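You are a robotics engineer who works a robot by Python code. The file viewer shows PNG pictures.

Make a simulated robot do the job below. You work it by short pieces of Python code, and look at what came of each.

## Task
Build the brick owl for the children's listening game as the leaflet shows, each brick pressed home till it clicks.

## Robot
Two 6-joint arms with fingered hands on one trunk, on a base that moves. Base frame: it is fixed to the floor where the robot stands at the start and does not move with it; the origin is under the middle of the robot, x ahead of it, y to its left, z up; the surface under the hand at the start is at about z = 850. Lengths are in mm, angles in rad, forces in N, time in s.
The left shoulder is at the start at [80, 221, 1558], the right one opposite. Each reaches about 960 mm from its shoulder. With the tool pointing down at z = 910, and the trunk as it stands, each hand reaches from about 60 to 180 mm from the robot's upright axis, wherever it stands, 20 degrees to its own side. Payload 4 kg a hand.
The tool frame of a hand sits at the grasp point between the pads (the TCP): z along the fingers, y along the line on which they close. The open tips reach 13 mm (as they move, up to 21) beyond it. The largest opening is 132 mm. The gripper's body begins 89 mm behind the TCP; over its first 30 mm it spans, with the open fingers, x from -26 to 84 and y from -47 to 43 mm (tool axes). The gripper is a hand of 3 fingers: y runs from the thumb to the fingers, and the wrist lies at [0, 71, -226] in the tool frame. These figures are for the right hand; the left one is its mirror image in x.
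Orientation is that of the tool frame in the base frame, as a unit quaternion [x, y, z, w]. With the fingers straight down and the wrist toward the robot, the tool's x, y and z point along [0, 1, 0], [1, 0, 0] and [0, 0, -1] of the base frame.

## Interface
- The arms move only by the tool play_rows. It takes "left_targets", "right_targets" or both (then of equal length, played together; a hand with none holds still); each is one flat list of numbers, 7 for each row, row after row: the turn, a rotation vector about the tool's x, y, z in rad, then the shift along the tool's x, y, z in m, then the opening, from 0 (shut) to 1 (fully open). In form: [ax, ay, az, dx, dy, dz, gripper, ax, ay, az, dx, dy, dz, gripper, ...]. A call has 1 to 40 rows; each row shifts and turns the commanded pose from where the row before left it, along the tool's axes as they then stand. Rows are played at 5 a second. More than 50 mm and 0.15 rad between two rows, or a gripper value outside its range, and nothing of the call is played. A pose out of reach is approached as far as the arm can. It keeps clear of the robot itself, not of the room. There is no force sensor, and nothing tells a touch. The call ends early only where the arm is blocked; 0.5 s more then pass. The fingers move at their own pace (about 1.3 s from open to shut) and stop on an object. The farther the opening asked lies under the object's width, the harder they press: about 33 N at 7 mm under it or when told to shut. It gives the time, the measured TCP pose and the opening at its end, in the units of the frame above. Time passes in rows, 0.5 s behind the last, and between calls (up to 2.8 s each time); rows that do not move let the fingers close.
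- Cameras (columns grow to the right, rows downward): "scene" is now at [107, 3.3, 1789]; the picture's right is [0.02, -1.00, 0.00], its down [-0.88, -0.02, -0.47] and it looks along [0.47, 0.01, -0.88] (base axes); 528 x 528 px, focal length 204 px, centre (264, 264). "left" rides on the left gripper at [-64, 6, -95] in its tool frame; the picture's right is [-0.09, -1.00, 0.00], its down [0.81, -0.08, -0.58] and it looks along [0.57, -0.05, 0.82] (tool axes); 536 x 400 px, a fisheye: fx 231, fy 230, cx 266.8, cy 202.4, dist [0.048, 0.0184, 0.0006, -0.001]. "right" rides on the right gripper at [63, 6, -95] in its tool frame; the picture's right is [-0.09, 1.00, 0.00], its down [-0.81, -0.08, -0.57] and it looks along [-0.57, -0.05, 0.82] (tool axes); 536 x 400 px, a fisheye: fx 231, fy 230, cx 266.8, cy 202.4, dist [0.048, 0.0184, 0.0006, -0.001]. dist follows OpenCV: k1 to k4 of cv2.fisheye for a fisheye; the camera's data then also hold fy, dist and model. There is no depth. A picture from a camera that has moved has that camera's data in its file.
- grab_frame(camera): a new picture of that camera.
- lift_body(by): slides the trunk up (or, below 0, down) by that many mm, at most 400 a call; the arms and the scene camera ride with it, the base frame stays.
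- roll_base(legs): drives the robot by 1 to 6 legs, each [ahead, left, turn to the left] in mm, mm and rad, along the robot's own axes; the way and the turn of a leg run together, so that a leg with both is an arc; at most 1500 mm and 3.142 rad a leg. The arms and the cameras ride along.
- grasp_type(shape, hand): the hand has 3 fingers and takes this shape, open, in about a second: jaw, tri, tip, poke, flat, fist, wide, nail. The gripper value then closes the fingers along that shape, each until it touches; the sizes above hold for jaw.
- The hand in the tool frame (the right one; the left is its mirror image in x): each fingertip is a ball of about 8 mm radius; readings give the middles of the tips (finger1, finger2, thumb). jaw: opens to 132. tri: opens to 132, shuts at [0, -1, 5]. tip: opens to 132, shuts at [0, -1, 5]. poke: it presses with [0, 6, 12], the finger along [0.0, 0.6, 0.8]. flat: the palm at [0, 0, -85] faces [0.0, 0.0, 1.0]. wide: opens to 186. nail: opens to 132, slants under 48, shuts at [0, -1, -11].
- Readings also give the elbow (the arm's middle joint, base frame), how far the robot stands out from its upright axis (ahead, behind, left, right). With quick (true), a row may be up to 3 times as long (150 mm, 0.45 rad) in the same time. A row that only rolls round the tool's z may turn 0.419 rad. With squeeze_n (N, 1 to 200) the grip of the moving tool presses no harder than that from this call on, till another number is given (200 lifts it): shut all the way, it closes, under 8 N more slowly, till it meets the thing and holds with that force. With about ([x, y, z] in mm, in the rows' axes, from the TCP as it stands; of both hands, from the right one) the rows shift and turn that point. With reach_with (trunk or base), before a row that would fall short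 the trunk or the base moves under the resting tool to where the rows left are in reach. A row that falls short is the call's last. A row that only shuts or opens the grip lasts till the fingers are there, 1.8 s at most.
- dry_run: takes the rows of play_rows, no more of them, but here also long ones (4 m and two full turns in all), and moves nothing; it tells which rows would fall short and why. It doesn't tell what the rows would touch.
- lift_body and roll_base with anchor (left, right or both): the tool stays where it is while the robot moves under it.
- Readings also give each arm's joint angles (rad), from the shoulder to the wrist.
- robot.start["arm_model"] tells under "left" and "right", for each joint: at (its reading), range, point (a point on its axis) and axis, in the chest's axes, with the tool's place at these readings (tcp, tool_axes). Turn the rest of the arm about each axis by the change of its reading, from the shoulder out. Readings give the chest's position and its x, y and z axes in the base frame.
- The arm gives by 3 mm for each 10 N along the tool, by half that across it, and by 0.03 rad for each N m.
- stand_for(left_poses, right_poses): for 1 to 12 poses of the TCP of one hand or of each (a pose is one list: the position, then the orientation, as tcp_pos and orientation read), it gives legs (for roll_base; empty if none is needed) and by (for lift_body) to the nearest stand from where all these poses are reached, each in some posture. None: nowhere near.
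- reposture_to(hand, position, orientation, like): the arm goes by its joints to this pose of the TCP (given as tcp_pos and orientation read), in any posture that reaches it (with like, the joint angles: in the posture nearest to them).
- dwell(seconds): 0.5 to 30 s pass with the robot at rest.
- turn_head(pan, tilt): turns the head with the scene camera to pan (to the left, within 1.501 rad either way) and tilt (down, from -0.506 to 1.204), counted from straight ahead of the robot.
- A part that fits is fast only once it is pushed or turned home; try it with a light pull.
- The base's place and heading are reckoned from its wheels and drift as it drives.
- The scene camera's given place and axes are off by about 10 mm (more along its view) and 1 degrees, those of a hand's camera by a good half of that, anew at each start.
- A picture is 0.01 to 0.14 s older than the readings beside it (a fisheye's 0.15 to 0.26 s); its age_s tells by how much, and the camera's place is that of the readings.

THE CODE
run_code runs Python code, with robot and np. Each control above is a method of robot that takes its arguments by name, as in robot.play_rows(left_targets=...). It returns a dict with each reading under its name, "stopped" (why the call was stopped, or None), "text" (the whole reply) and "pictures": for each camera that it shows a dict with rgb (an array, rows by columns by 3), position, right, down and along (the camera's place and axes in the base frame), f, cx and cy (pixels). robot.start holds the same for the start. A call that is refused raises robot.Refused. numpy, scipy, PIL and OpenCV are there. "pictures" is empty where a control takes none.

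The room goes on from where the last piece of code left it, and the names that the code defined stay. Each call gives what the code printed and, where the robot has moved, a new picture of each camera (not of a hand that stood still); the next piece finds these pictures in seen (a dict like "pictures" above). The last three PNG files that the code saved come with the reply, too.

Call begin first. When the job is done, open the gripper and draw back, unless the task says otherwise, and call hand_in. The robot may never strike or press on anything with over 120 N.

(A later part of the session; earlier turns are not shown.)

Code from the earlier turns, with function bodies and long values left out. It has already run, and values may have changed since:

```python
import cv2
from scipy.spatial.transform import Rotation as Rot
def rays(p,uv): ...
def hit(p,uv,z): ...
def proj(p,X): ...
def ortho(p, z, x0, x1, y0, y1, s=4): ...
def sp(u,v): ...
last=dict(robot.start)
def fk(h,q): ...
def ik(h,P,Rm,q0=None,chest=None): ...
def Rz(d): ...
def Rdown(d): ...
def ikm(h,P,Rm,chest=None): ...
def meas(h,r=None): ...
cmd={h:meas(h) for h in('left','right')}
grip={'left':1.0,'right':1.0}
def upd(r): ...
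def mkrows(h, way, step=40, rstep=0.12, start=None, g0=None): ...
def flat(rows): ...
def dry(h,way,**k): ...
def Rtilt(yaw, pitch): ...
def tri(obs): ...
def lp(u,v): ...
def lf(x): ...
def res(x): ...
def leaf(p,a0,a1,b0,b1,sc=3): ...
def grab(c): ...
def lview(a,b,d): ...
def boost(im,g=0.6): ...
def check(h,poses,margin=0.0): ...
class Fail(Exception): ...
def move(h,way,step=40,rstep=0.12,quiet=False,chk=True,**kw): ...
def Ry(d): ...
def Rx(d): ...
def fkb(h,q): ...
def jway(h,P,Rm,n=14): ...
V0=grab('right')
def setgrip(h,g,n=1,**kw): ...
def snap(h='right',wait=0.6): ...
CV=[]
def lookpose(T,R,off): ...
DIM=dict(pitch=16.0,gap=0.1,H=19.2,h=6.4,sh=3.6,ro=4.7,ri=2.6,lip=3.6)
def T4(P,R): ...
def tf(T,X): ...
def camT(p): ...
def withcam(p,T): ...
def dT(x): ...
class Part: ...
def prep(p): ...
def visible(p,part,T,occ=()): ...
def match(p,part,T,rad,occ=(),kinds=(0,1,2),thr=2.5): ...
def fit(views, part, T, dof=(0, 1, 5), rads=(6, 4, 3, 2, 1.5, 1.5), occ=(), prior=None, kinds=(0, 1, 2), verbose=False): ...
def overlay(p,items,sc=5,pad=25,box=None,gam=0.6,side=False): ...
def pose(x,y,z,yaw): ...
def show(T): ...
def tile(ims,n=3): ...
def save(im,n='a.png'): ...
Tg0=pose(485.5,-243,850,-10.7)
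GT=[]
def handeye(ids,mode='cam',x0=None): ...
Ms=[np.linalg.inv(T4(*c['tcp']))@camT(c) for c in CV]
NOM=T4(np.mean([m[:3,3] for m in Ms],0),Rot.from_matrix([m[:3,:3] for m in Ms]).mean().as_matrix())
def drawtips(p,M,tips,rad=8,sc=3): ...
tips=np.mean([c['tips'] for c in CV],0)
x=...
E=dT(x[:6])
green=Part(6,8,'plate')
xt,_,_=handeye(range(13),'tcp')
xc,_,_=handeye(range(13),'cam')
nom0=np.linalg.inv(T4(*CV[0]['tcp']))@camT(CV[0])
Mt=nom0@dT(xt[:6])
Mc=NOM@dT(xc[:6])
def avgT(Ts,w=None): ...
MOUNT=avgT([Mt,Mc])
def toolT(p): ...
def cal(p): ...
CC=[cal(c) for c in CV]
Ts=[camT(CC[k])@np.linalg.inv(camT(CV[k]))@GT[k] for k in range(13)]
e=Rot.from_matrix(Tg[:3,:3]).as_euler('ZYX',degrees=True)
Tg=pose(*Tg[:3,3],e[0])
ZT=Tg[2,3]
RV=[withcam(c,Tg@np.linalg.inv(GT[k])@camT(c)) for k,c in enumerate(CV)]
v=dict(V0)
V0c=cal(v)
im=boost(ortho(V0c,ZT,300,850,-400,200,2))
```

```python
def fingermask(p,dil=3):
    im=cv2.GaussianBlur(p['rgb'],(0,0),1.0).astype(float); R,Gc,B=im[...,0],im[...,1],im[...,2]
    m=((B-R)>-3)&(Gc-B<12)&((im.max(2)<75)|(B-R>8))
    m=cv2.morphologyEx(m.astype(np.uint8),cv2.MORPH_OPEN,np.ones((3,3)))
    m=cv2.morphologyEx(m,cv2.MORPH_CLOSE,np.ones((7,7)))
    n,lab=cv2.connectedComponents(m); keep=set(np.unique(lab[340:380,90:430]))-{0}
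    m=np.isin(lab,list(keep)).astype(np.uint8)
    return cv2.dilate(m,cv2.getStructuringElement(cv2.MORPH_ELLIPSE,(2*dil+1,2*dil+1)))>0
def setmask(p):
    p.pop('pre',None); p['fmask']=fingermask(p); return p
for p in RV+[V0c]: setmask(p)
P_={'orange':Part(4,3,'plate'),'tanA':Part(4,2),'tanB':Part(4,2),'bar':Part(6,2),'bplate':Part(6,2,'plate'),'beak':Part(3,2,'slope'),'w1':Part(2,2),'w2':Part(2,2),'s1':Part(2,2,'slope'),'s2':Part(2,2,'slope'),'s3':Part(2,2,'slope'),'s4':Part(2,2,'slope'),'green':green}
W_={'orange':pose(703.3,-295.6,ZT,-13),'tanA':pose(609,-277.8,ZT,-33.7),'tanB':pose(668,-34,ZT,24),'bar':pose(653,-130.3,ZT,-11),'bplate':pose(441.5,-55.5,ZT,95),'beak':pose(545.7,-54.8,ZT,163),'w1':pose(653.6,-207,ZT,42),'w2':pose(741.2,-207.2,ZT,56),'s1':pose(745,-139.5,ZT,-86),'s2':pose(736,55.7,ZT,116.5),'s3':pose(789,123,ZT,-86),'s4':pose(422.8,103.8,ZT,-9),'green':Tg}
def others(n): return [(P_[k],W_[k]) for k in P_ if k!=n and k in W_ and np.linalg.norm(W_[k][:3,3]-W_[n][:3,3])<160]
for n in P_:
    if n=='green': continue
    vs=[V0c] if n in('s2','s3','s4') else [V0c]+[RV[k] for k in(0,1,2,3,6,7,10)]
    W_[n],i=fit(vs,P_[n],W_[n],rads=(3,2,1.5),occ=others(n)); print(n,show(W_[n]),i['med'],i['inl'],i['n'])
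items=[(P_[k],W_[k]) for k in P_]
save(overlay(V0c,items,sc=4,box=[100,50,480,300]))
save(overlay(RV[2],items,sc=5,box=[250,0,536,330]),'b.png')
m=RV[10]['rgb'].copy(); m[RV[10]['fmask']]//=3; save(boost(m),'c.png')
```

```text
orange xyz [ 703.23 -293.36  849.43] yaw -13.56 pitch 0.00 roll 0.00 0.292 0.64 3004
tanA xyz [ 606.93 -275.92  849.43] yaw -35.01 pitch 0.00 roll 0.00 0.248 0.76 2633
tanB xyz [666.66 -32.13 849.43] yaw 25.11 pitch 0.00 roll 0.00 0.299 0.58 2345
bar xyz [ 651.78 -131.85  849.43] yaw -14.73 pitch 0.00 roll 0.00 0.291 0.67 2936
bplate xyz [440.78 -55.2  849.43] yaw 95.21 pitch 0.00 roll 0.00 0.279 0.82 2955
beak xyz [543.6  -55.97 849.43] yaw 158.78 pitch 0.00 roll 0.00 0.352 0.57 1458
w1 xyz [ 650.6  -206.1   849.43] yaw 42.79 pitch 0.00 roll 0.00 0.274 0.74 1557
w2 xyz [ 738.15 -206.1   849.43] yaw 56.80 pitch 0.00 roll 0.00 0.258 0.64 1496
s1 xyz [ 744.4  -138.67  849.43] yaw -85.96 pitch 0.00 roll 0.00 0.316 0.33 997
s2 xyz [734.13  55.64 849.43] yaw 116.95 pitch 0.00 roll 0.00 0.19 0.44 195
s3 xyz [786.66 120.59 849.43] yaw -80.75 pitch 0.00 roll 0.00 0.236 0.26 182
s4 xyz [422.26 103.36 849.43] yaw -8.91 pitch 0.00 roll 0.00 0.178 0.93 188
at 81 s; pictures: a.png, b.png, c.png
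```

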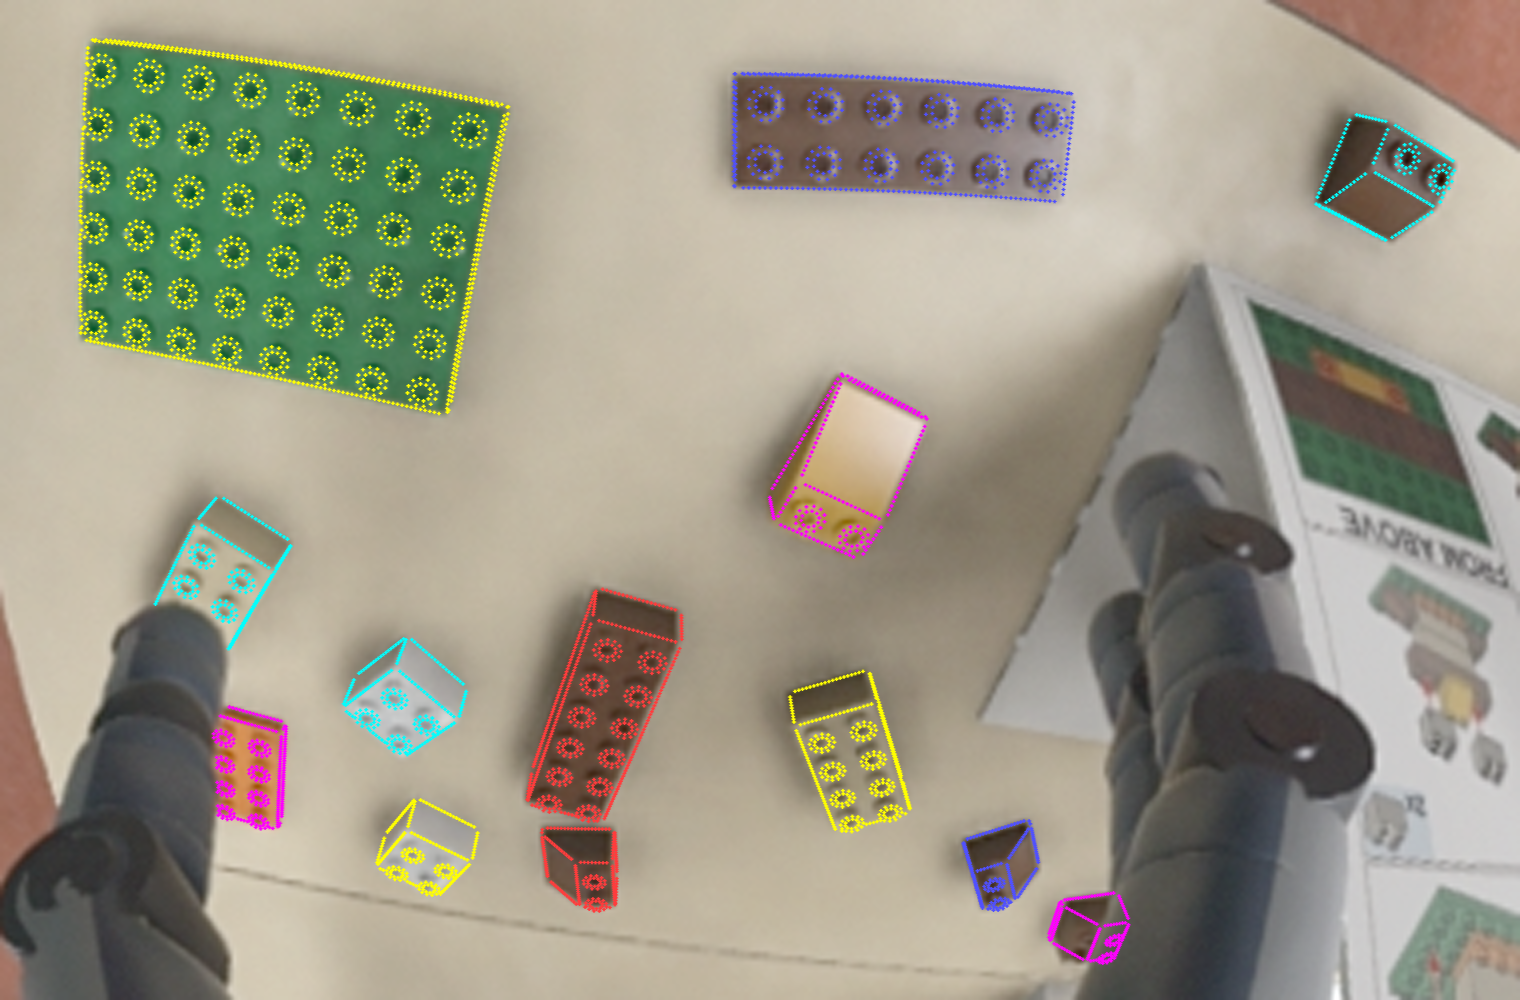

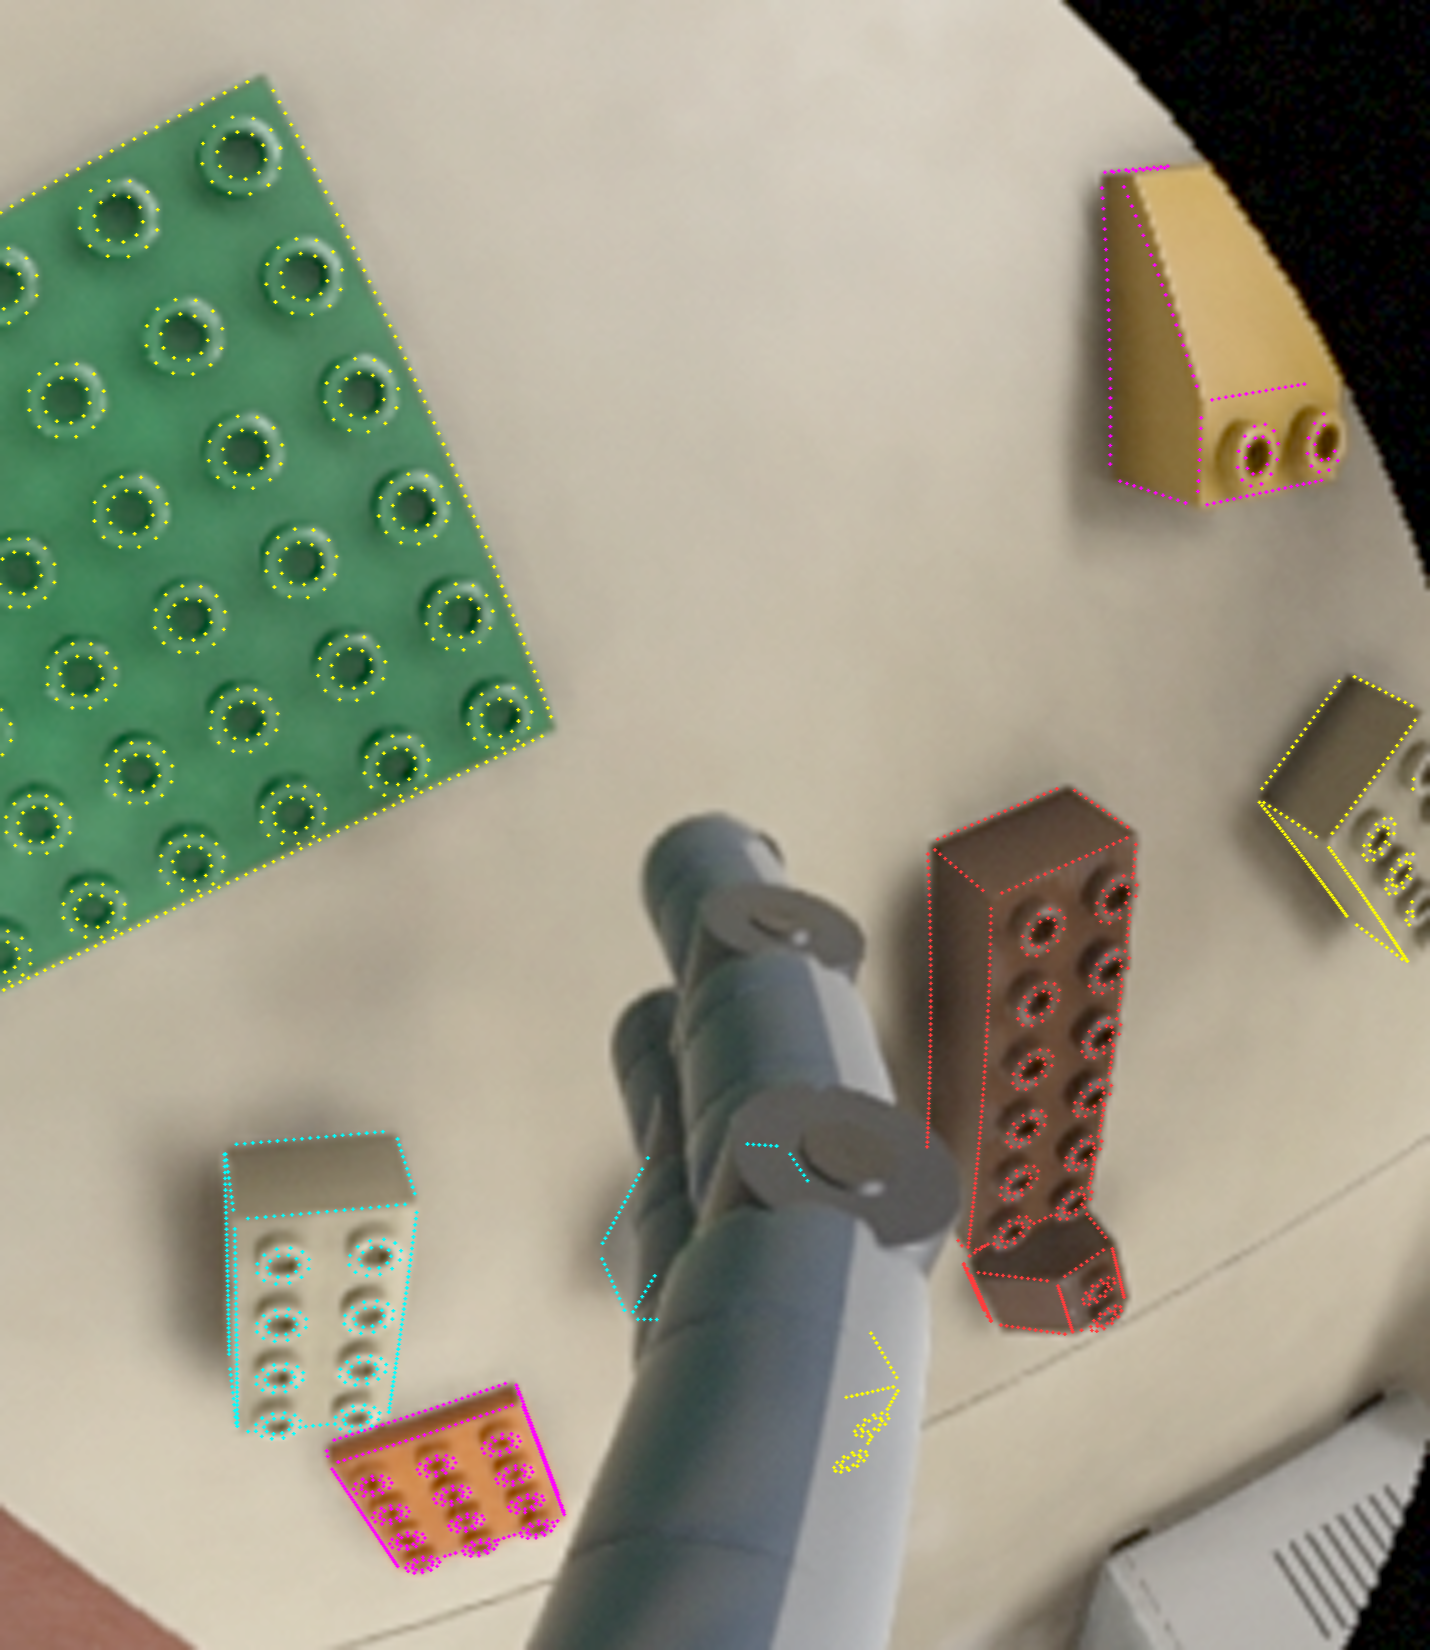

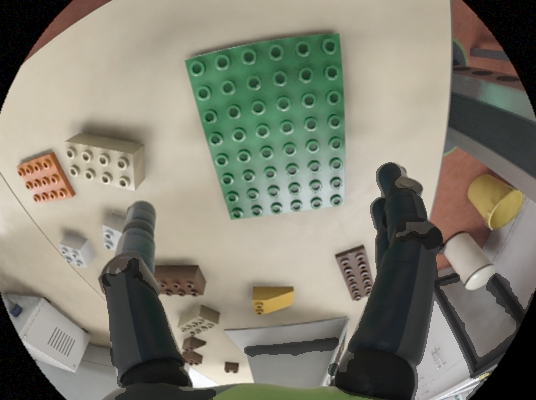

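```python
tests={'place':([477,-237,870],168.8),'placeHi':([477,-237,1020],168.8),'placeL':([486,-190,870],168.8),'placeR':([468,-284,870],168.8),'beakpl':([477,-237,1000],78.8),'orange':([703,-293,863],76.4),'orangeHi':([703,-293,930],76.4),'tanA':([607,-276,866],55),'tanAHi':([607,-276,930],55),'tanB':([667,-32,866],115),'bar':([652,-132,866],75),'s1':([744,-139,866],184),'s4':([422,103,866],81),'bpl':([441,-55,863],185),'w2':([738,-206,866],146.8),'beak':([544,-56,866],69)}
for dz in(-40,-80,-120):
    print('dz',dz)
    for n,(P,yaw) in tests.items():
        q,e=ikm('right',P,Rdown(yaw),np.array([3,0.5,1558+dz])); print('  ',n,q,round(e,1))
```

```text
dz -40
   place [ 0.   -0.13  0.    1.68 -0.16 -0.87 -2.89] 0.0
   placeHi [ 0.   -0.1   0.    2.09 -0.13 -1.3  -2.96] 0.0
   placeL [-0.13 -0.1   0.    1.65 -0.27 -0.9  -2.71] 0.0
   placeR [ 0.12 -0.15  0.    1.69 -0.11 -0.85 -3.  ] 7.8
   beakpl [-0.13  0.1   0.    1.8   2.4   2.01  1.6 ] 4.9
   orange [ 0.01  0.86  0.    0.21 -0.71 -1.21 -1.03] 36.1
   orangeHi [ 0.01  0.95  0.    0.21 -0.69 -1.36 -1.12] 10.8
   tanA [-0.01  0.67  0.    0.54 -0.55 -1.65 -0.87] 0.0
   tanAHi [-0.01  0.56  0.    0.93 -0.58 -1.89 -1.03] 0.0
   tanB [-0.42  0.85  0.    0.21 -0.78 -1.12 -1.21] 19.1
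   bar [-0.26  0.85  0.    0.21 -0.6  -1.42 -0.85] 17.7
   s1 [-0.13  0.84  0.    0.21 -0.12 -0.32 -2.98] 12.7
   s4 [-0.84  0.47  0.    0.88 -0.38 -1.94 -0.61] 0.0
   bpl [-0.5  -0.12  0.    1.65 -0.34 -0.9  -2.6 ] 0.0
   w2 [-0.09  0.84  0.    0.21 -0.79 -0.58 -1.9 ] 14.1
   beak [-0.44  0.52  0.    0.79 -0.48 -1.83 -0.77] 0.0
dz -80
   place [ 0.   -0.14  0.    1.8  -0.15 -0.98 -2.91] 0.0
   placeHi [ 0.   -0.06  0.    2.17 -0.12 -1.43 -2.98] 0.0
   placeL [-0.13 -0.11  0.    1.77 -0.25 -1.01 -2.75] 0.0
   placeR [ 0.12 -0.16  0.    1.82 -0.11 -0.96 -3.  ] 9.4
   beakpl [-0.12  0.09  0.    1.91  2.38  2.01  1.51] 21.6
   orange [ 0.01  0.91  0.    0.21 -0.7  -1.3  -1.09] 20.4
   orangeHi [ 0.    0.91  0.    0.39 -0.68 -1.52 -1.23] 0.0
   tanA [-0.01  0.58  0.    0.82 -0.57 -1.81 -0.98] 0.0
   tanAHi [-0.01  0.54  0.    1.08 -0.61 -1.99 -1.1 ] 0.0
   tanB [-0.43  0.9   0.    0.21 -0.75 -1.21 -1.27] 3.2
   bar [-0.26  0.9   0.    0.21 -0.59 -1.52 -0.89] 2.4
   s1 [-0.13  0.77  0.    0.48 -0.1  -0.55 -3.  ] 2.5
   s4 [-0.83  0.44  0.    1.03  2.73  2.01  2.47] 15.8
   bpl [-0.5  -0.13  0.    1.77 -0.31 -1.01 -2.65] 0.0
   w2 [-0.09  0.79  0.    0.44 -0.63 -0.75 -2.11] 0.0
   beak [-0.44  0.48  0.    0.99 -0.5  -1.97 -0.84] 0.0
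dz -120
   place [ 0.   -0.14  0.    1.92 -0.14 -1.1  -2.93] 0.0
   placeHi [ 0.   -0.    0.    2.24 -0.12 -1.55 -2.99] 0.0
   placeL [-0.13 -0.1   0.    1.88 -0.23 -1.12 -2.78] 0.0
   placeR [ 0.11 -0.15  0.    1.93 -0.11 -1.08 -3.  ] 11.2
   beakpl [-0.12  0.09  0.    2.01 -0.79 -2.01 -1.71] 37.7
   orange [ 0.01  0.97  0.    0.21 -0.69 -1.39 -1.14] 6.5
   orangeHi [ 0.    0.83  0.    0.68 -0.68 -1.68 -1.35] 0.0
   tanA [-0.01  0.55  0.    0.99 -0.6  -1.93 -1.06] 0.0
   tanAHi [-0.    0.52  0.    1.2   2.5   2.01  1.95] 19.3
   tanB [-0.43  0.75  0.    0.63 -0.71 -1.43 -1.46] 0.0
   bar [-0.26  0.75  0.    0.65 -0.6  -1.75 -1.05] 0.0
   s1 [-0.14  0.68  0.    0.76 -0.1  -0.75 -3.  ] 5.6
   s4 [-0.82  0.37  0.    1.22  2.71  2.01  2.39] 42.8
   bpl [-0.5  -0.13  0.    1.89 -0.29 -1.12 -2.69] 0.0
   w2 [-0.09  0.69  0.    0.74 -0.52 -0.93 -2.26] 0.0
   beak [-0.43  0.45  0.    1.13  2.61  2.01  2.22] 17.5
at 81 s; pictures: none, as the robot has not moved
```

```python
move('right',[([480,-170,990],Rdown(130))])
move('left',[([340,520,1130],Rdown(-105))])
def resync():
    for h in('left','right'): cmd[h]=meas(h)
r=upd(robot.roll_base(legs=[[0,-150,0]])); print(r['text'])
upd(robot.dwell(seconds=1)); resync()
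```

```text
right t 82.7 pos [ 477.8 -170.2  990.8] err [-2.2 -0.2  0.8] rot err(deg) [ 0.25 -0.03  0.13] w 131.9
left t 84.0 pos [ 338.3  519.8 1130.8] err [-1.7 -0.2  0.8] rot err(deg) [ 0.33 -0.16  0.18] w 183.8
time_s: 85.6
left_tcp_pos: [339.9, 371.8, 1130.6]
left_orientation: [0.991, -0.131, 0.002, -0.001]
left_gripper_width: 183.8
left_shape: wide
left_fingertips: [[-11.4, 100.8, -11.5], [12.3, 101.1, -12.2], [0.0, -101.7, -13.6]]
left_joint angles: [0.764, -0.014, 0.0, 2.227, -0.344, -1.583, -2.71]
left_elbow: [106.9, 94.4, 1186.0]
right_tcp_pos: [477.6, -319.2, 991.1]
right_orientation: [-0.342, 0.94, 0.001, 0.001]
right_gripper_width: 131.9
right_shape: jaw
right_fingertips: [[11.6, 74.1, 5.6], [-11.0, 73.7, 5.6], [0.3, -76.2, 4.0]]
right_joint angles: [-0.284, -0.04, 0.0, 1.826, -0.627, -1.477, -2.026]
right_elbow: [101.5, -363.2, 1180.1]
trunk travel left (down, up): [-811.0, 29.0]
robot x, y, heading: [-0.5, -151.3, -0.004]
stands out: [541.0, 290.0, 637.0, 303.0]
chest position: [2.0, -143.6, 1557.8]
chest axes: [[1.0, -0.0044, -0.0015], [0.0044, 1.0, -0.0042], [0.0015, 0.0042, 1.0]]
head pan, tilt: [0.021, 1.082]
at 87 s; pictures: scene, right, left
```

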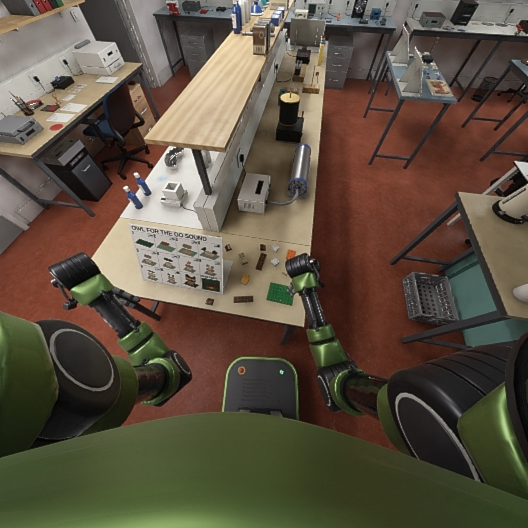

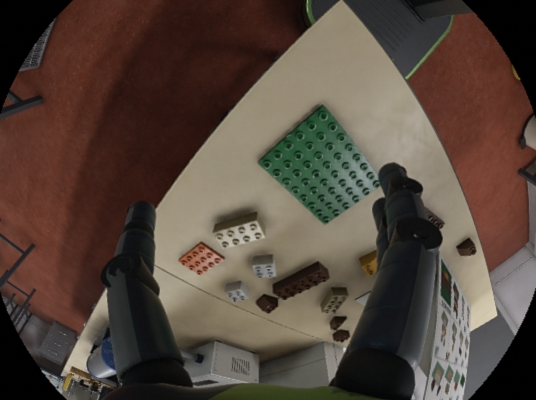

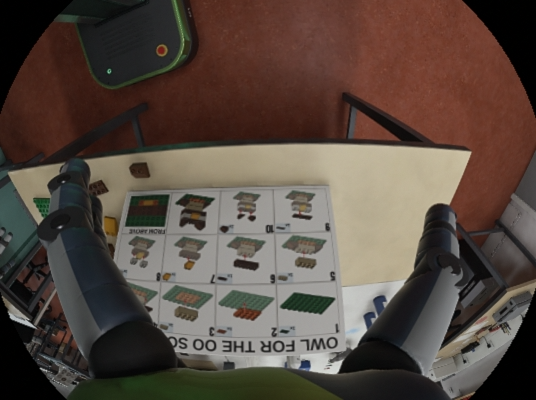

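```python
def look(wait=0.6):
    return setmask(cal(snap('right',wait)))
def flatT(T):
    e=Rot.from_matrix(T[:3,:3]).as_euler('ZYX',degrees=True); return pose(*T[:3,3],e[0])
def yawof(T): return float(np.degrees(np.arctan2(T[1,0],T[0,0])))
def lift(by):
    r=upd(robot.lift_body(by=float(by)))
    if r['stopped']: print(r['text'])
    upd(robot.dwell(seconds=0.5)); resync(); print('chest',last['chest position'])
p=look()
T,i=fit([p],green,W_['green'],dof=(0,1,2,5),rads=(5,4,3,2,1.5)); print(show(T),i['med'],i['inl'])
D=T@np.linalg.inv(W_['green']); D[2,3]=0
for k in W_: W_[k]=D@W_[k]
move('right',[([620,-290,1060],Rdown(100))])
lift(-135)
o=W_['orange']; R=Rdown(yawof(o)+90)
move('right',[(lookpose(o[:3,3],R,(15,0,55)),R,58/132)])
p=look()
T,i=fit([p],P_['orange'],o,dof=(0,1,2,5),rads=(5,4,3,2,1.5)); print(show(o),show(T),i)
save(overlay(p,[(P_['orange'],T)],side=True,pad=40))
```

```text
xyz [ 475.75 -236.06  849.51] yaw -11.30 pitch 0.00 roll 0.00 0.209 0.77
right t 88.8 pos [ 622.4 -290.1 1059.6] err [ 2.4 -0.1 -0.4] rot err(deg) [-0.03  0.34 -0.13] w 131.9
chest [2.4, -149.3, 1423.2]
Traceback (most recent call last):
  File "code26", line 18, in <module>
    move('right',[(lookpose(o[:3,3],R,(15,0,55)),R,58/132)])
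    ~~~~^^^^^^^^^^^^^^^^^^^^^^^^^^^^^^^^^^^^^^^^^^^^^^^^^^^^
  File "code12", line 12, in move
    if w>1.5: raise Fail('unreachable %.1f %s'%(w,q))
              ^^^^^^^^^^^^^^^^^^^^^^^^^^^^^^^^^^^^^^^
Fail: unreachable 8.5 [-0.22  1.06  0.    0.21 -0.61 -1.58 -1.02]
at 92 s; pictures: scene, right, left
```

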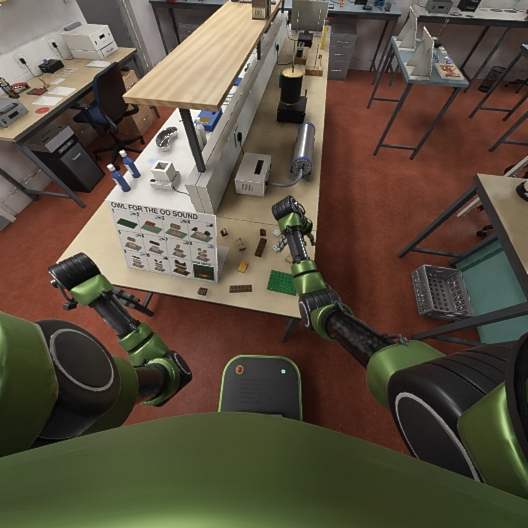

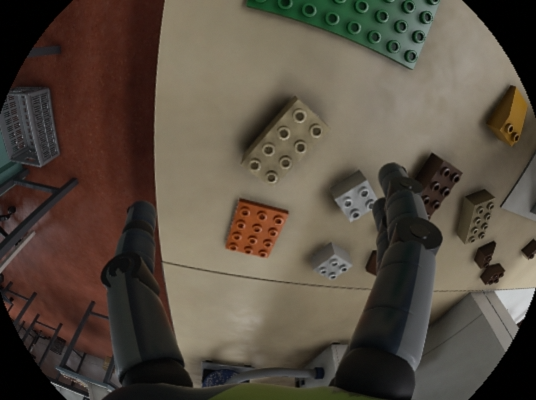

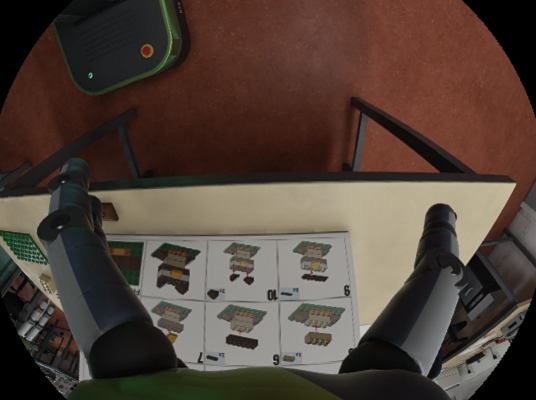

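```python
L=seen['left']; S=seen['scene']
save(np.hstack([cv2.resize(boost(L['rgb'][0:200,0:260]),None,fx=4,fy=4,interpolation=cv2.INTER_CUBIC),cv2.resize(boost(S['rgb'][280:440,190:330]),None,fx=5,fy=5,interpolation=cv2.INTER_CUBIC)]))
print(tri([(L,(161,50)),(S,(240,371))]),tri([(L,(147,50)),(S,(240,371))]),tri([(L,(90,75)),(S,(283,371))]))
print(hit(L,(133,110),0),hit(S,(287,342),0),hit(L,(355,98),0))
```

```text
(array([127.24,   0.58, 167.46]), [5.59, 3.8]) (array([125.59,  -9.38, 266.25]), [5.74, 3.77]) (array([ 129.05, -266.68,  278.97]), [4.99, 3.54])
[[ 355.12 -316.07    0.  ]] [[ 308.4  -321.69    0.  ]] [[507.94 767.02   0.  ]]
at 92 s; pictures: a.png
```

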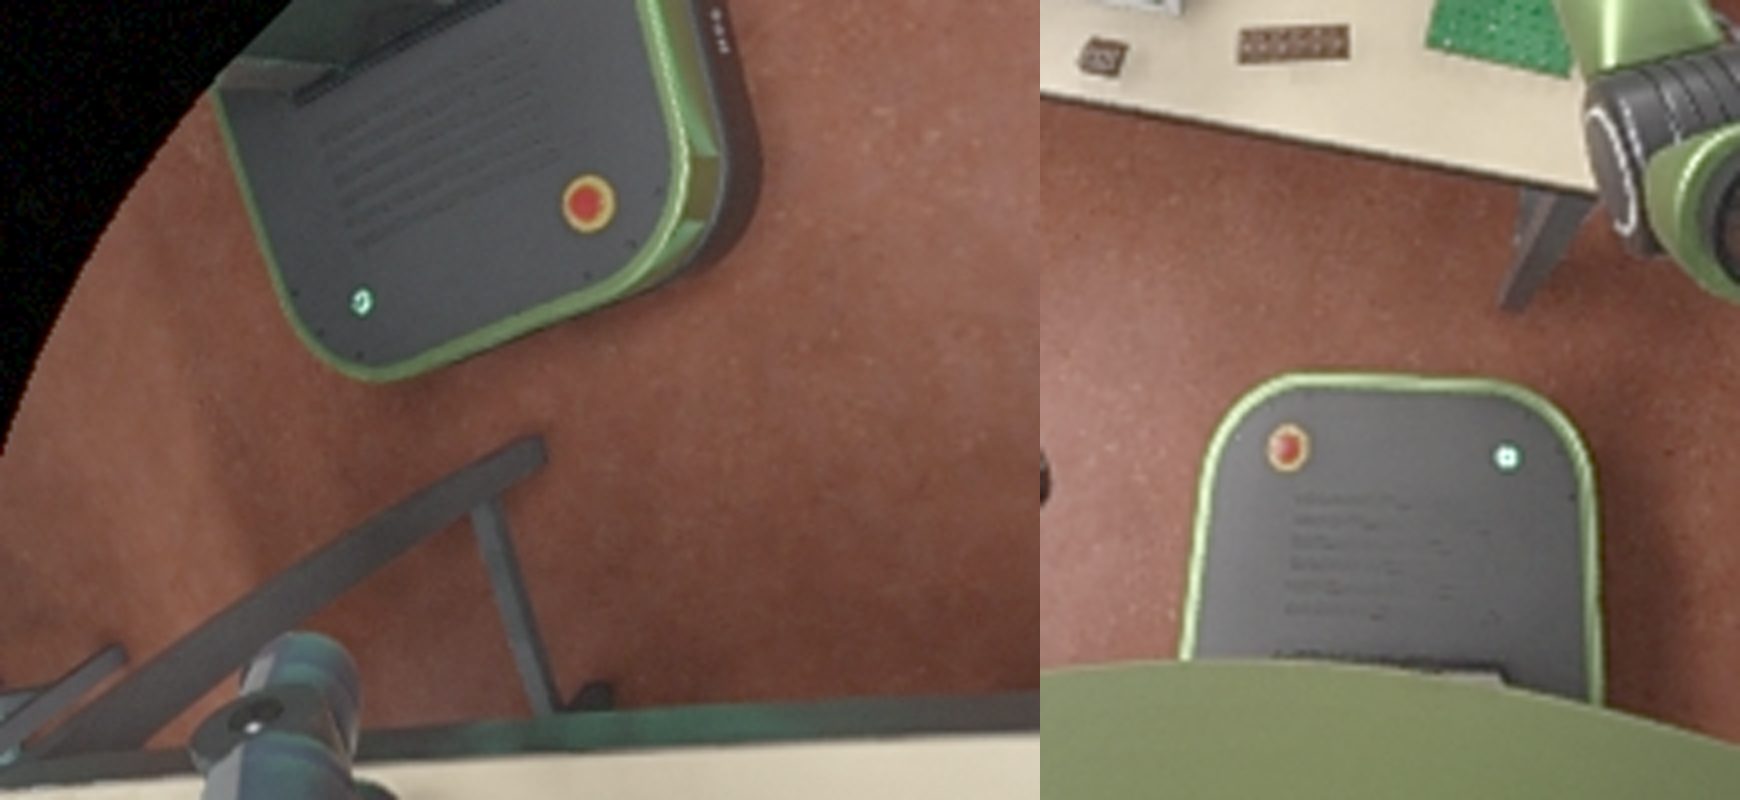

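```python
r=upd(robot.roll_base(legs=[[45,0,0]])); print(r['stopped'],r['robot x, y, heading'])
upd(robot.dwell(seconds=1)); resync()
o=W_['orange']; R=Rdown(yawof(o)+90)
move('right',[(lookpose(o[:3,3],R,(10,0,55)),R,58/132)])
p=look()
T,i=fit([p],P_['orange'],o,dof=(0,1,2,5),rads=(5,4,3,2,1.5)); print(show(o),show(T),i,p['tips'],p['w'],p['q'])
save(overlay(p,[(P_['orange'],T)],side=True,pad=40))
```

```text
None [47.7, -151.4, -0.003]
right t 95.7 pos [ 711.3 -296.1  904.6] err [-0.62 -1.24  0.17] rot err(deg) [ 0.11 -0.01  0.  ] w 54.0
xyz [ 702.21 -292.49  849.43] yaw -13.67 pitch 0.00 roll 0.00 xyz [ 701.89 -293.08  849.35] yaw -13.56 pitch 0.00 roll 0.00 {'med': 0.148, 'inl': 0.93, 'n': 429, 'x': array([-0.18, -0.64, -0.08,  0.19]), 'sd': array([0.1 , 0.05, 0.24, 0.24])} [[ 11.4  36.8   4.9]
 [-11.6  37.3   5.5]
 [  0.2 -36.9   4.1]] 56.9 [-0.239, 0.723, 0.0, 0.857, -0.642, -1.873, -1.199]
at 96 s; pictures: scene, right, left, a.png
```

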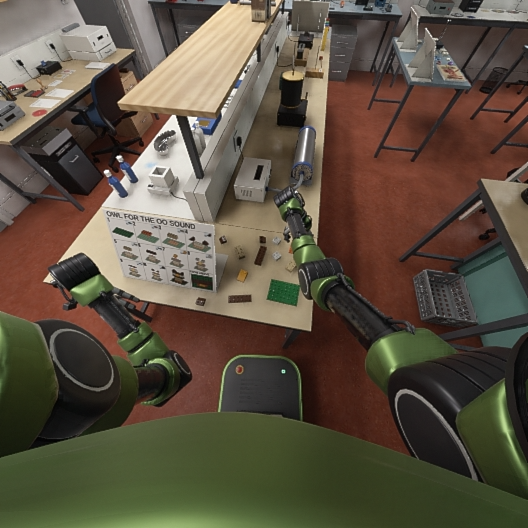

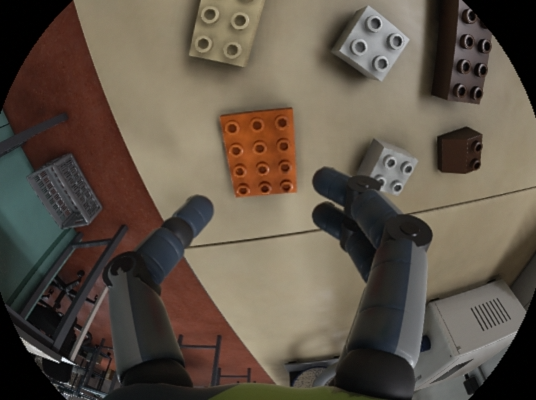

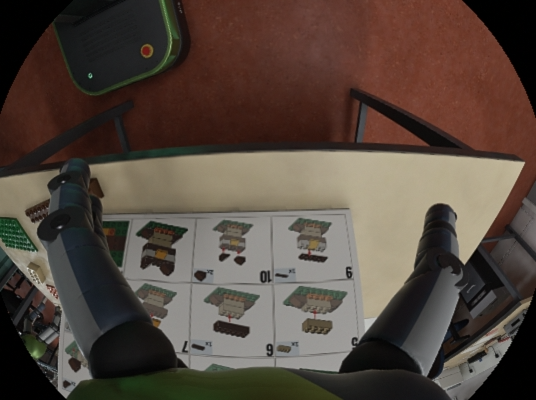

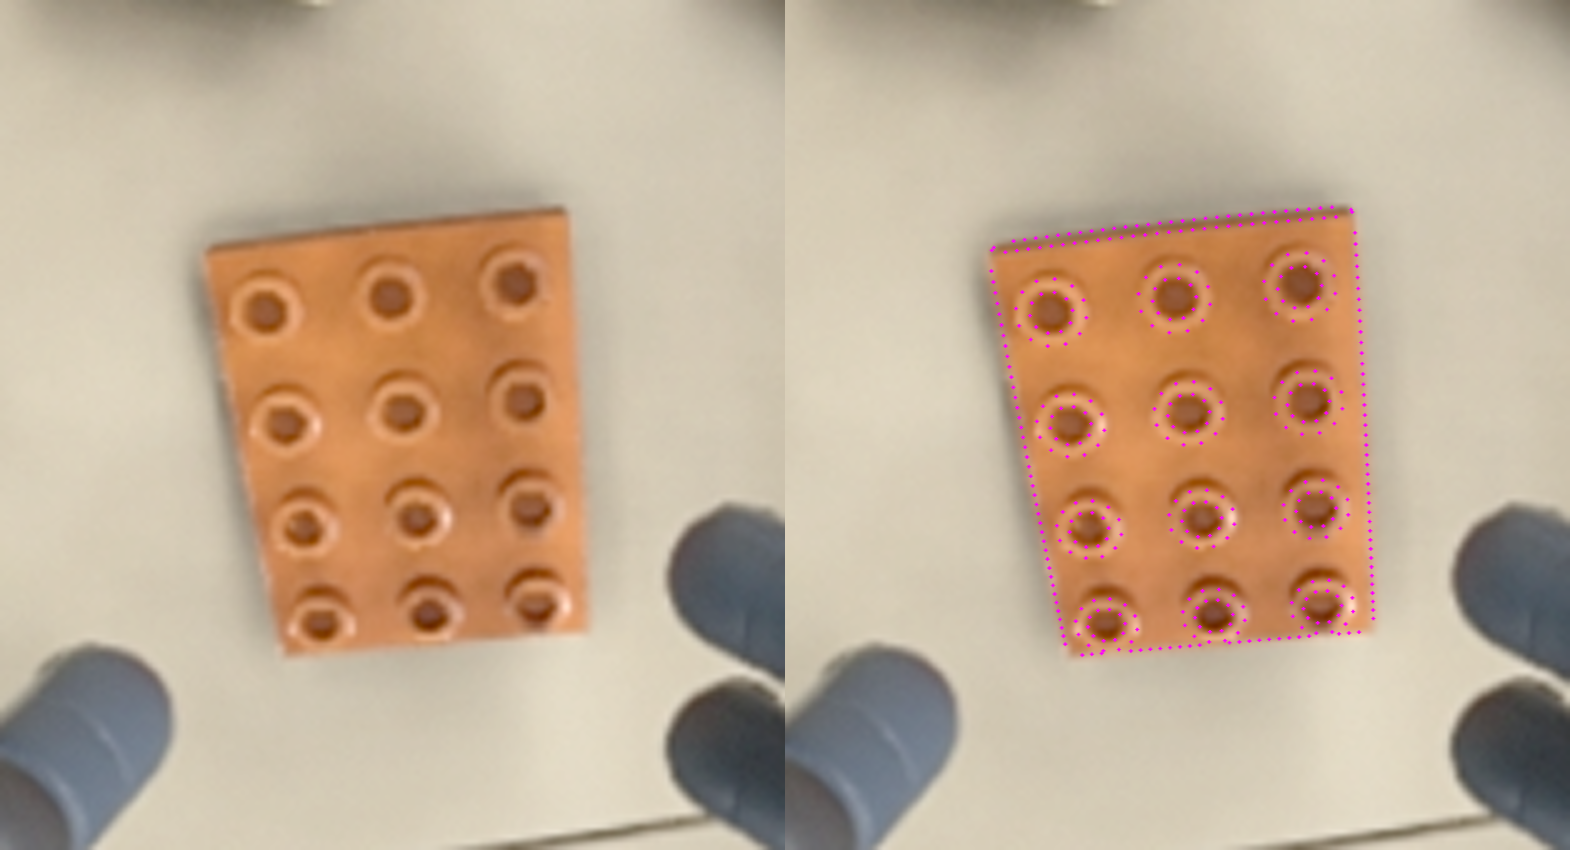

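```python
def goto(p,Tt,g=None,step=20,quiet=True,**kw):
    # shift the commanded pose by the difference between wanted and estimated tool pose
    P,R=cmd['right']; Te=p['tool']
    return move('right',[(P+Tt[:3,3]-Te[:3,3],Tt[:3,:3]@Te[:3,:3].T@R,g)],step=step,quiet=quiet,**kw)
def shift(d,g=None,step=20,quiet=True,**kw):
    P,R=cmd['right']; return move('right',[(P+np.array(d,float),R,g)],step=step,quiet=quiet,**kw)
def intool(p,T): return np.linalg.inv(p['tool'])@T
W_['orange']=T; n='orange'
goto(p,T4(T[:3,3]+[0,0,24],Rdown(yawof(T)+90)))
p=look(); T,i=fit([p],P_[n],W_[n],dof=(0,1,2,5),rads=(3,2,1.5)); print(show(T),intool(p,T)[:3,3],i['med'],i['inl'])
goto(p,T4(T[:3,3]+[0,0,17],Rdown(yawof(T)+90)),step=4)
for k in range(4):
    p=look(); T,i=fit([p],P_[n],W_[n],dof=(0,1,2,5),rads=(3,2,1.5)); print('cmd z',cmd['right'][0][2].round(1),p['tcp'][0],show(T),intool(p,T)[:3,3],i['med'],i['inl'])
    if k<3: shift([0,0,-1.3])
save(overlay(p,[(P_[n],T)],side=True,pad=40,sc=4))
```

```text
xyz [ 702.06 -291.85  849.59] yaw -13.54 pitch 0.00 roll 0.00 [ 1.78 -0.37 23.3 ] 0.169 0.91
cmd z 866.4 [ 700.1 -292.7  867.2] xyz [ 701.18 -292.02  850.29] yaw -13.49 pitch 0.00 roll 0.00 [-0.95  0.07 16.66] 0.181 0.87
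cmd z 865.1 [ 699.8 -293.3  864.2] xyz [ 700.9  -292.79  849.18] yaw -13.49 pitch 0.00 roll 0.00 [-0.67  0.15 14.9 ] 0.2 0.88
cmd z 863.8 [ 699.2 -293.5  863.9] xyz [ 701.44 -292.93  848.76] yaw -13.50 pitch 0.00 roll 0.00 [-1.2   0.43 14.69] 0.181 0.91
cmd z 862.5 [ 699.4 -293.1  864.3] xyz [ 700.2  -292.44  849.28] yaw -13.42 pitch 0.00 roll 0.00 [-1.15 -0.02 15.11] 0.181 0.91
at 102 s; pictures: scene, right, a.png
```

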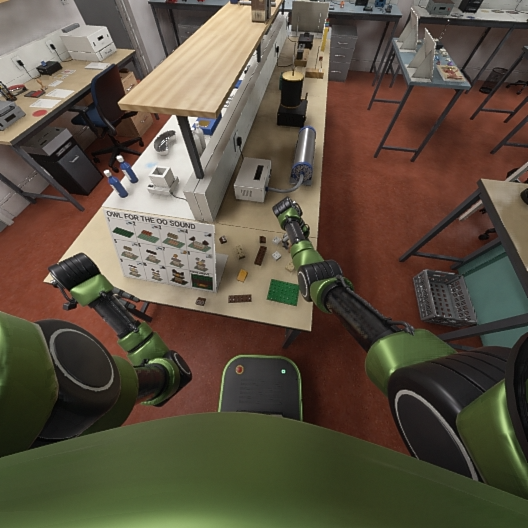

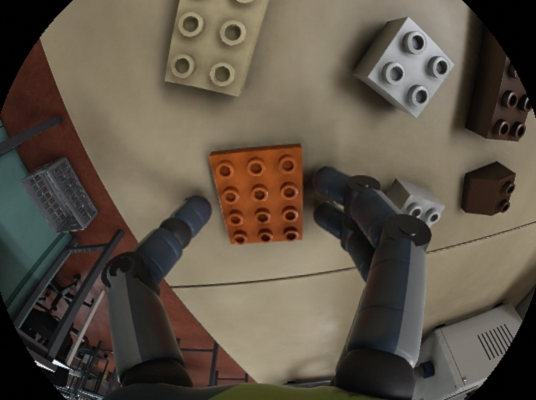

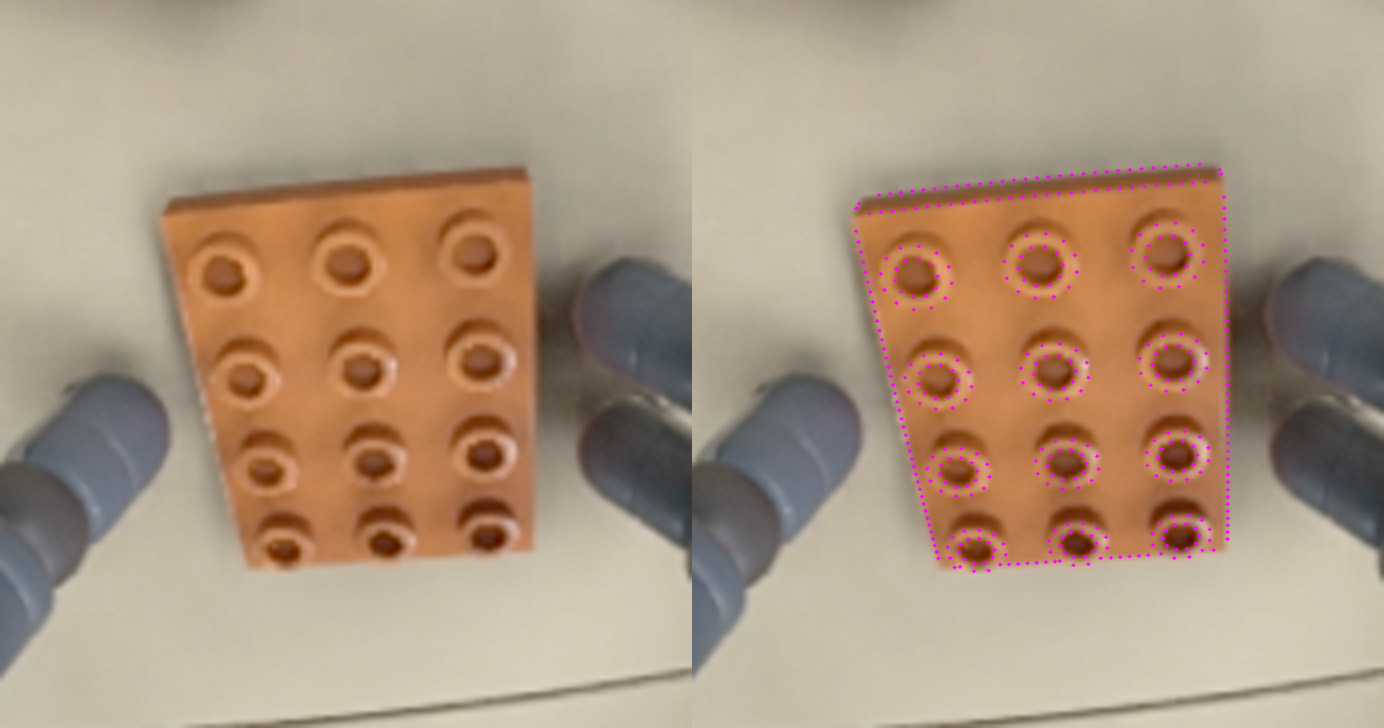

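```python
W_[n]=T
shift([0,0,1.5])
r=setgrip('right',0.0,squeeze_n=10); print(r['right_gripper_width'],r['right_fingertips'])
r=setgrip('right',0.0,n=3); print(r['right_gripper_width'],r['right_fingertips'])
p=look(); T,i=fit([p],P_[n],W_[n],dof=range(6),rads=(4,3,2,1.5)); print(show(T),intool(p,T)[:3,3],i['med'],i['inl'])
H=intool(p,T); a=overlay(p,[(P_[n],T)],pad=40,sc=4)
shift([0,0,12],step=4)
p=look(); T,i=fit([p],P_[n],p['tool']@H,dof=range(6),rads=(5,4,3,2,1.5)); print(show(T),intool(p,T)[:3,3],i['med'],i['inl'],p['w'])
save(tile([a,overlay(p,[(P_[n],T)],pad=40,sc=4)],2))
```

```text
42.2 [[12.3, 30.8, 5.4], [-12.4, 30.9, 4.2], [0.3, -29.5, 3.8]]
41.5 [[12.3, 30.8, 5.4], [-12.4, 30.9, 4.2], [0.3, -27.7, 3.8]]
xyz [ 701.59 -290.57  848.55] yaw -13.37 pitch -0.87 roll -0.23 [-1.61  1.15 16.07] 0.192 0.71
xyz [ 701.42 -292.57  855.46] yaw -14.42 pitch 4.93 roll -4.88 [-2.23  0.66 19.39] 0.274 0.32 3.3
at 107 s; pictures: scene, right, a.png
```

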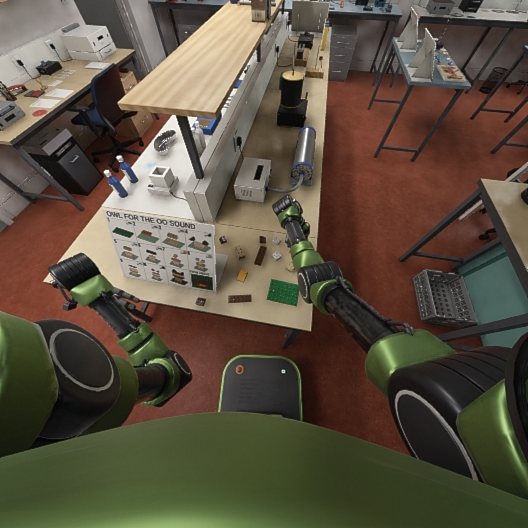

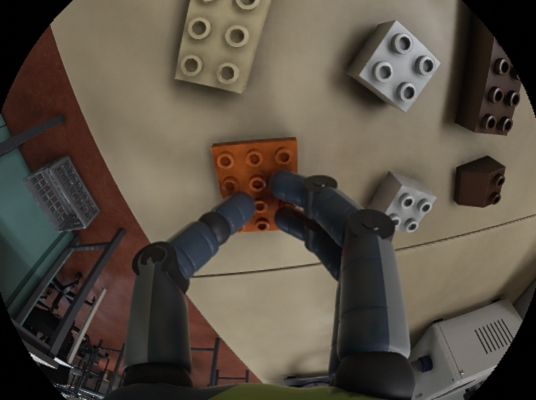

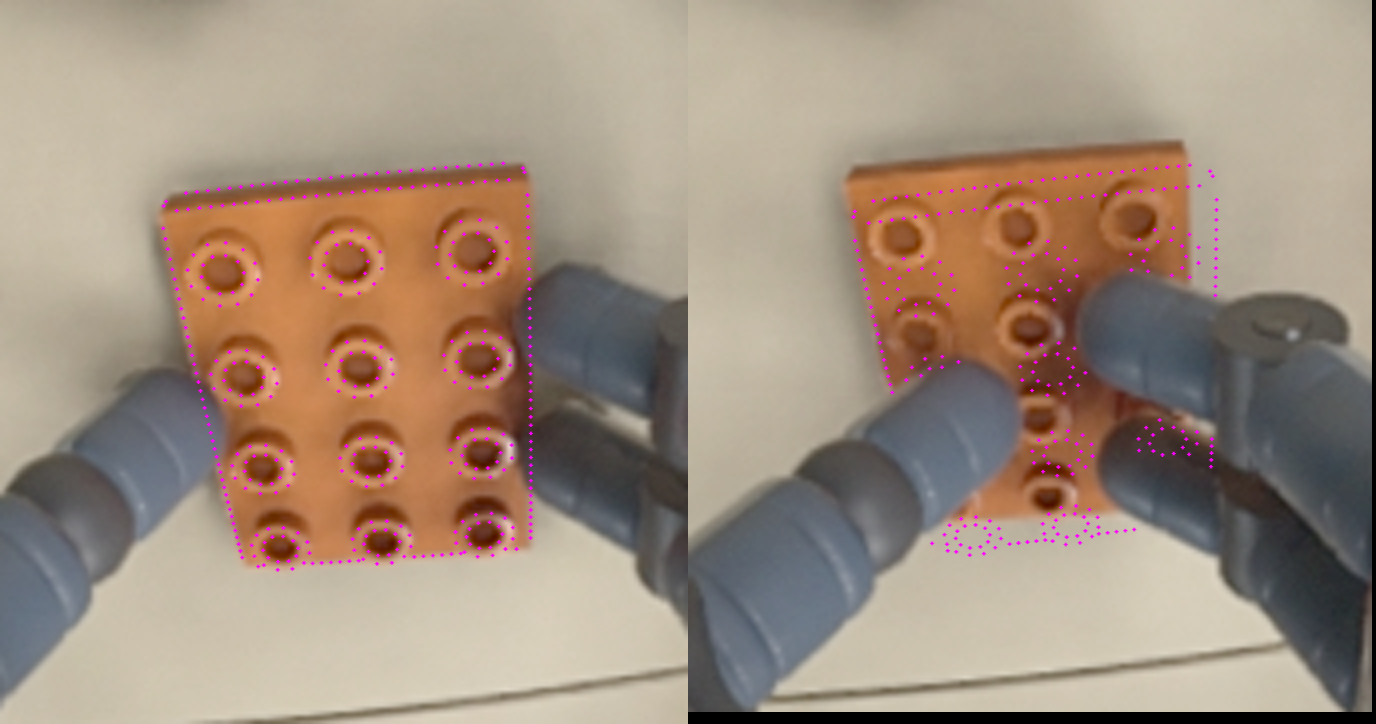

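```python
shift([0,0,35])
upd(robot.grasp_type(shape='nail',hand='right')); grip['right']=1.0
ims=[]
for w in (80,70,64,60,56,52,48,44,40,32):
    setgrip('right',w/132); p=look(0.5)
    print(w,p['w'],p['tips'].tolist())
    if w in(70,60,56,52,48,40): ims.append(drawtips(p,MOUNT,p['tips'])[420:900,330:1400])
save(tile(ims,2))
T,i=fit([p],P_[n],W_[n],dof=(0,1,2,5),rads=(3,2,1.5)); print(show(T),i['med'],i['inl'])
```

```text
80 81.3 [[11.6, 47.8, 5.8], [-12.4, 47.9, 5.4], [0.4, -49.3, 4.5]]
70 69.8 [[12.6, 43.6, 3.9], [-12.2, 43.1, 3.7], [-0.6, -43.2, 2.4]]
64 64.1 [[12.5, 40.7, 0.4], [-11.7, 39.4, 0.1], [0.1, -41.4, -1.1]]
60 60.8 [[11.2, 38.0, -1.4], [-12.1, 37.6, -0.9], [0.4, -39.5, -2.2]]
56 55.8 [[11.9, 36.1, -5.7], [-12.2, 35.3, -4.1], [0.1, -36.5, -7.1]]
52 52.7 [[11.8, 33.5, -8.4], [-11.9, 34.4, -7.7], [-0.1, -35.1, -8.6]]
48 47.8 [[12.3, 32.1, -10.9], [-12.3, 32.2, -10.5], [0.5, -33.2, -11.8]]
44 43.2 [[12.7, 29.8, -11.9], [-12.3, 29.8, -9.0], [-0.2, -31.6, -11.2]]
40 39.1 [[11.5, 27.7, -11.4], [-12.0, 27.6, -11.7], [0.5, -29.5, -10.7]]
32 31.9 [[12.5, 24.2, -9.3], [-11.4, 22.6, -12.2], [0.3, -24.9, -11.8]]
xyz [ 700.97 -294.44  848.79] yaw -14.55 pitch 0.00 roll 0.00 0.144 0.94
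at 125 s; pictures: scene, right
```

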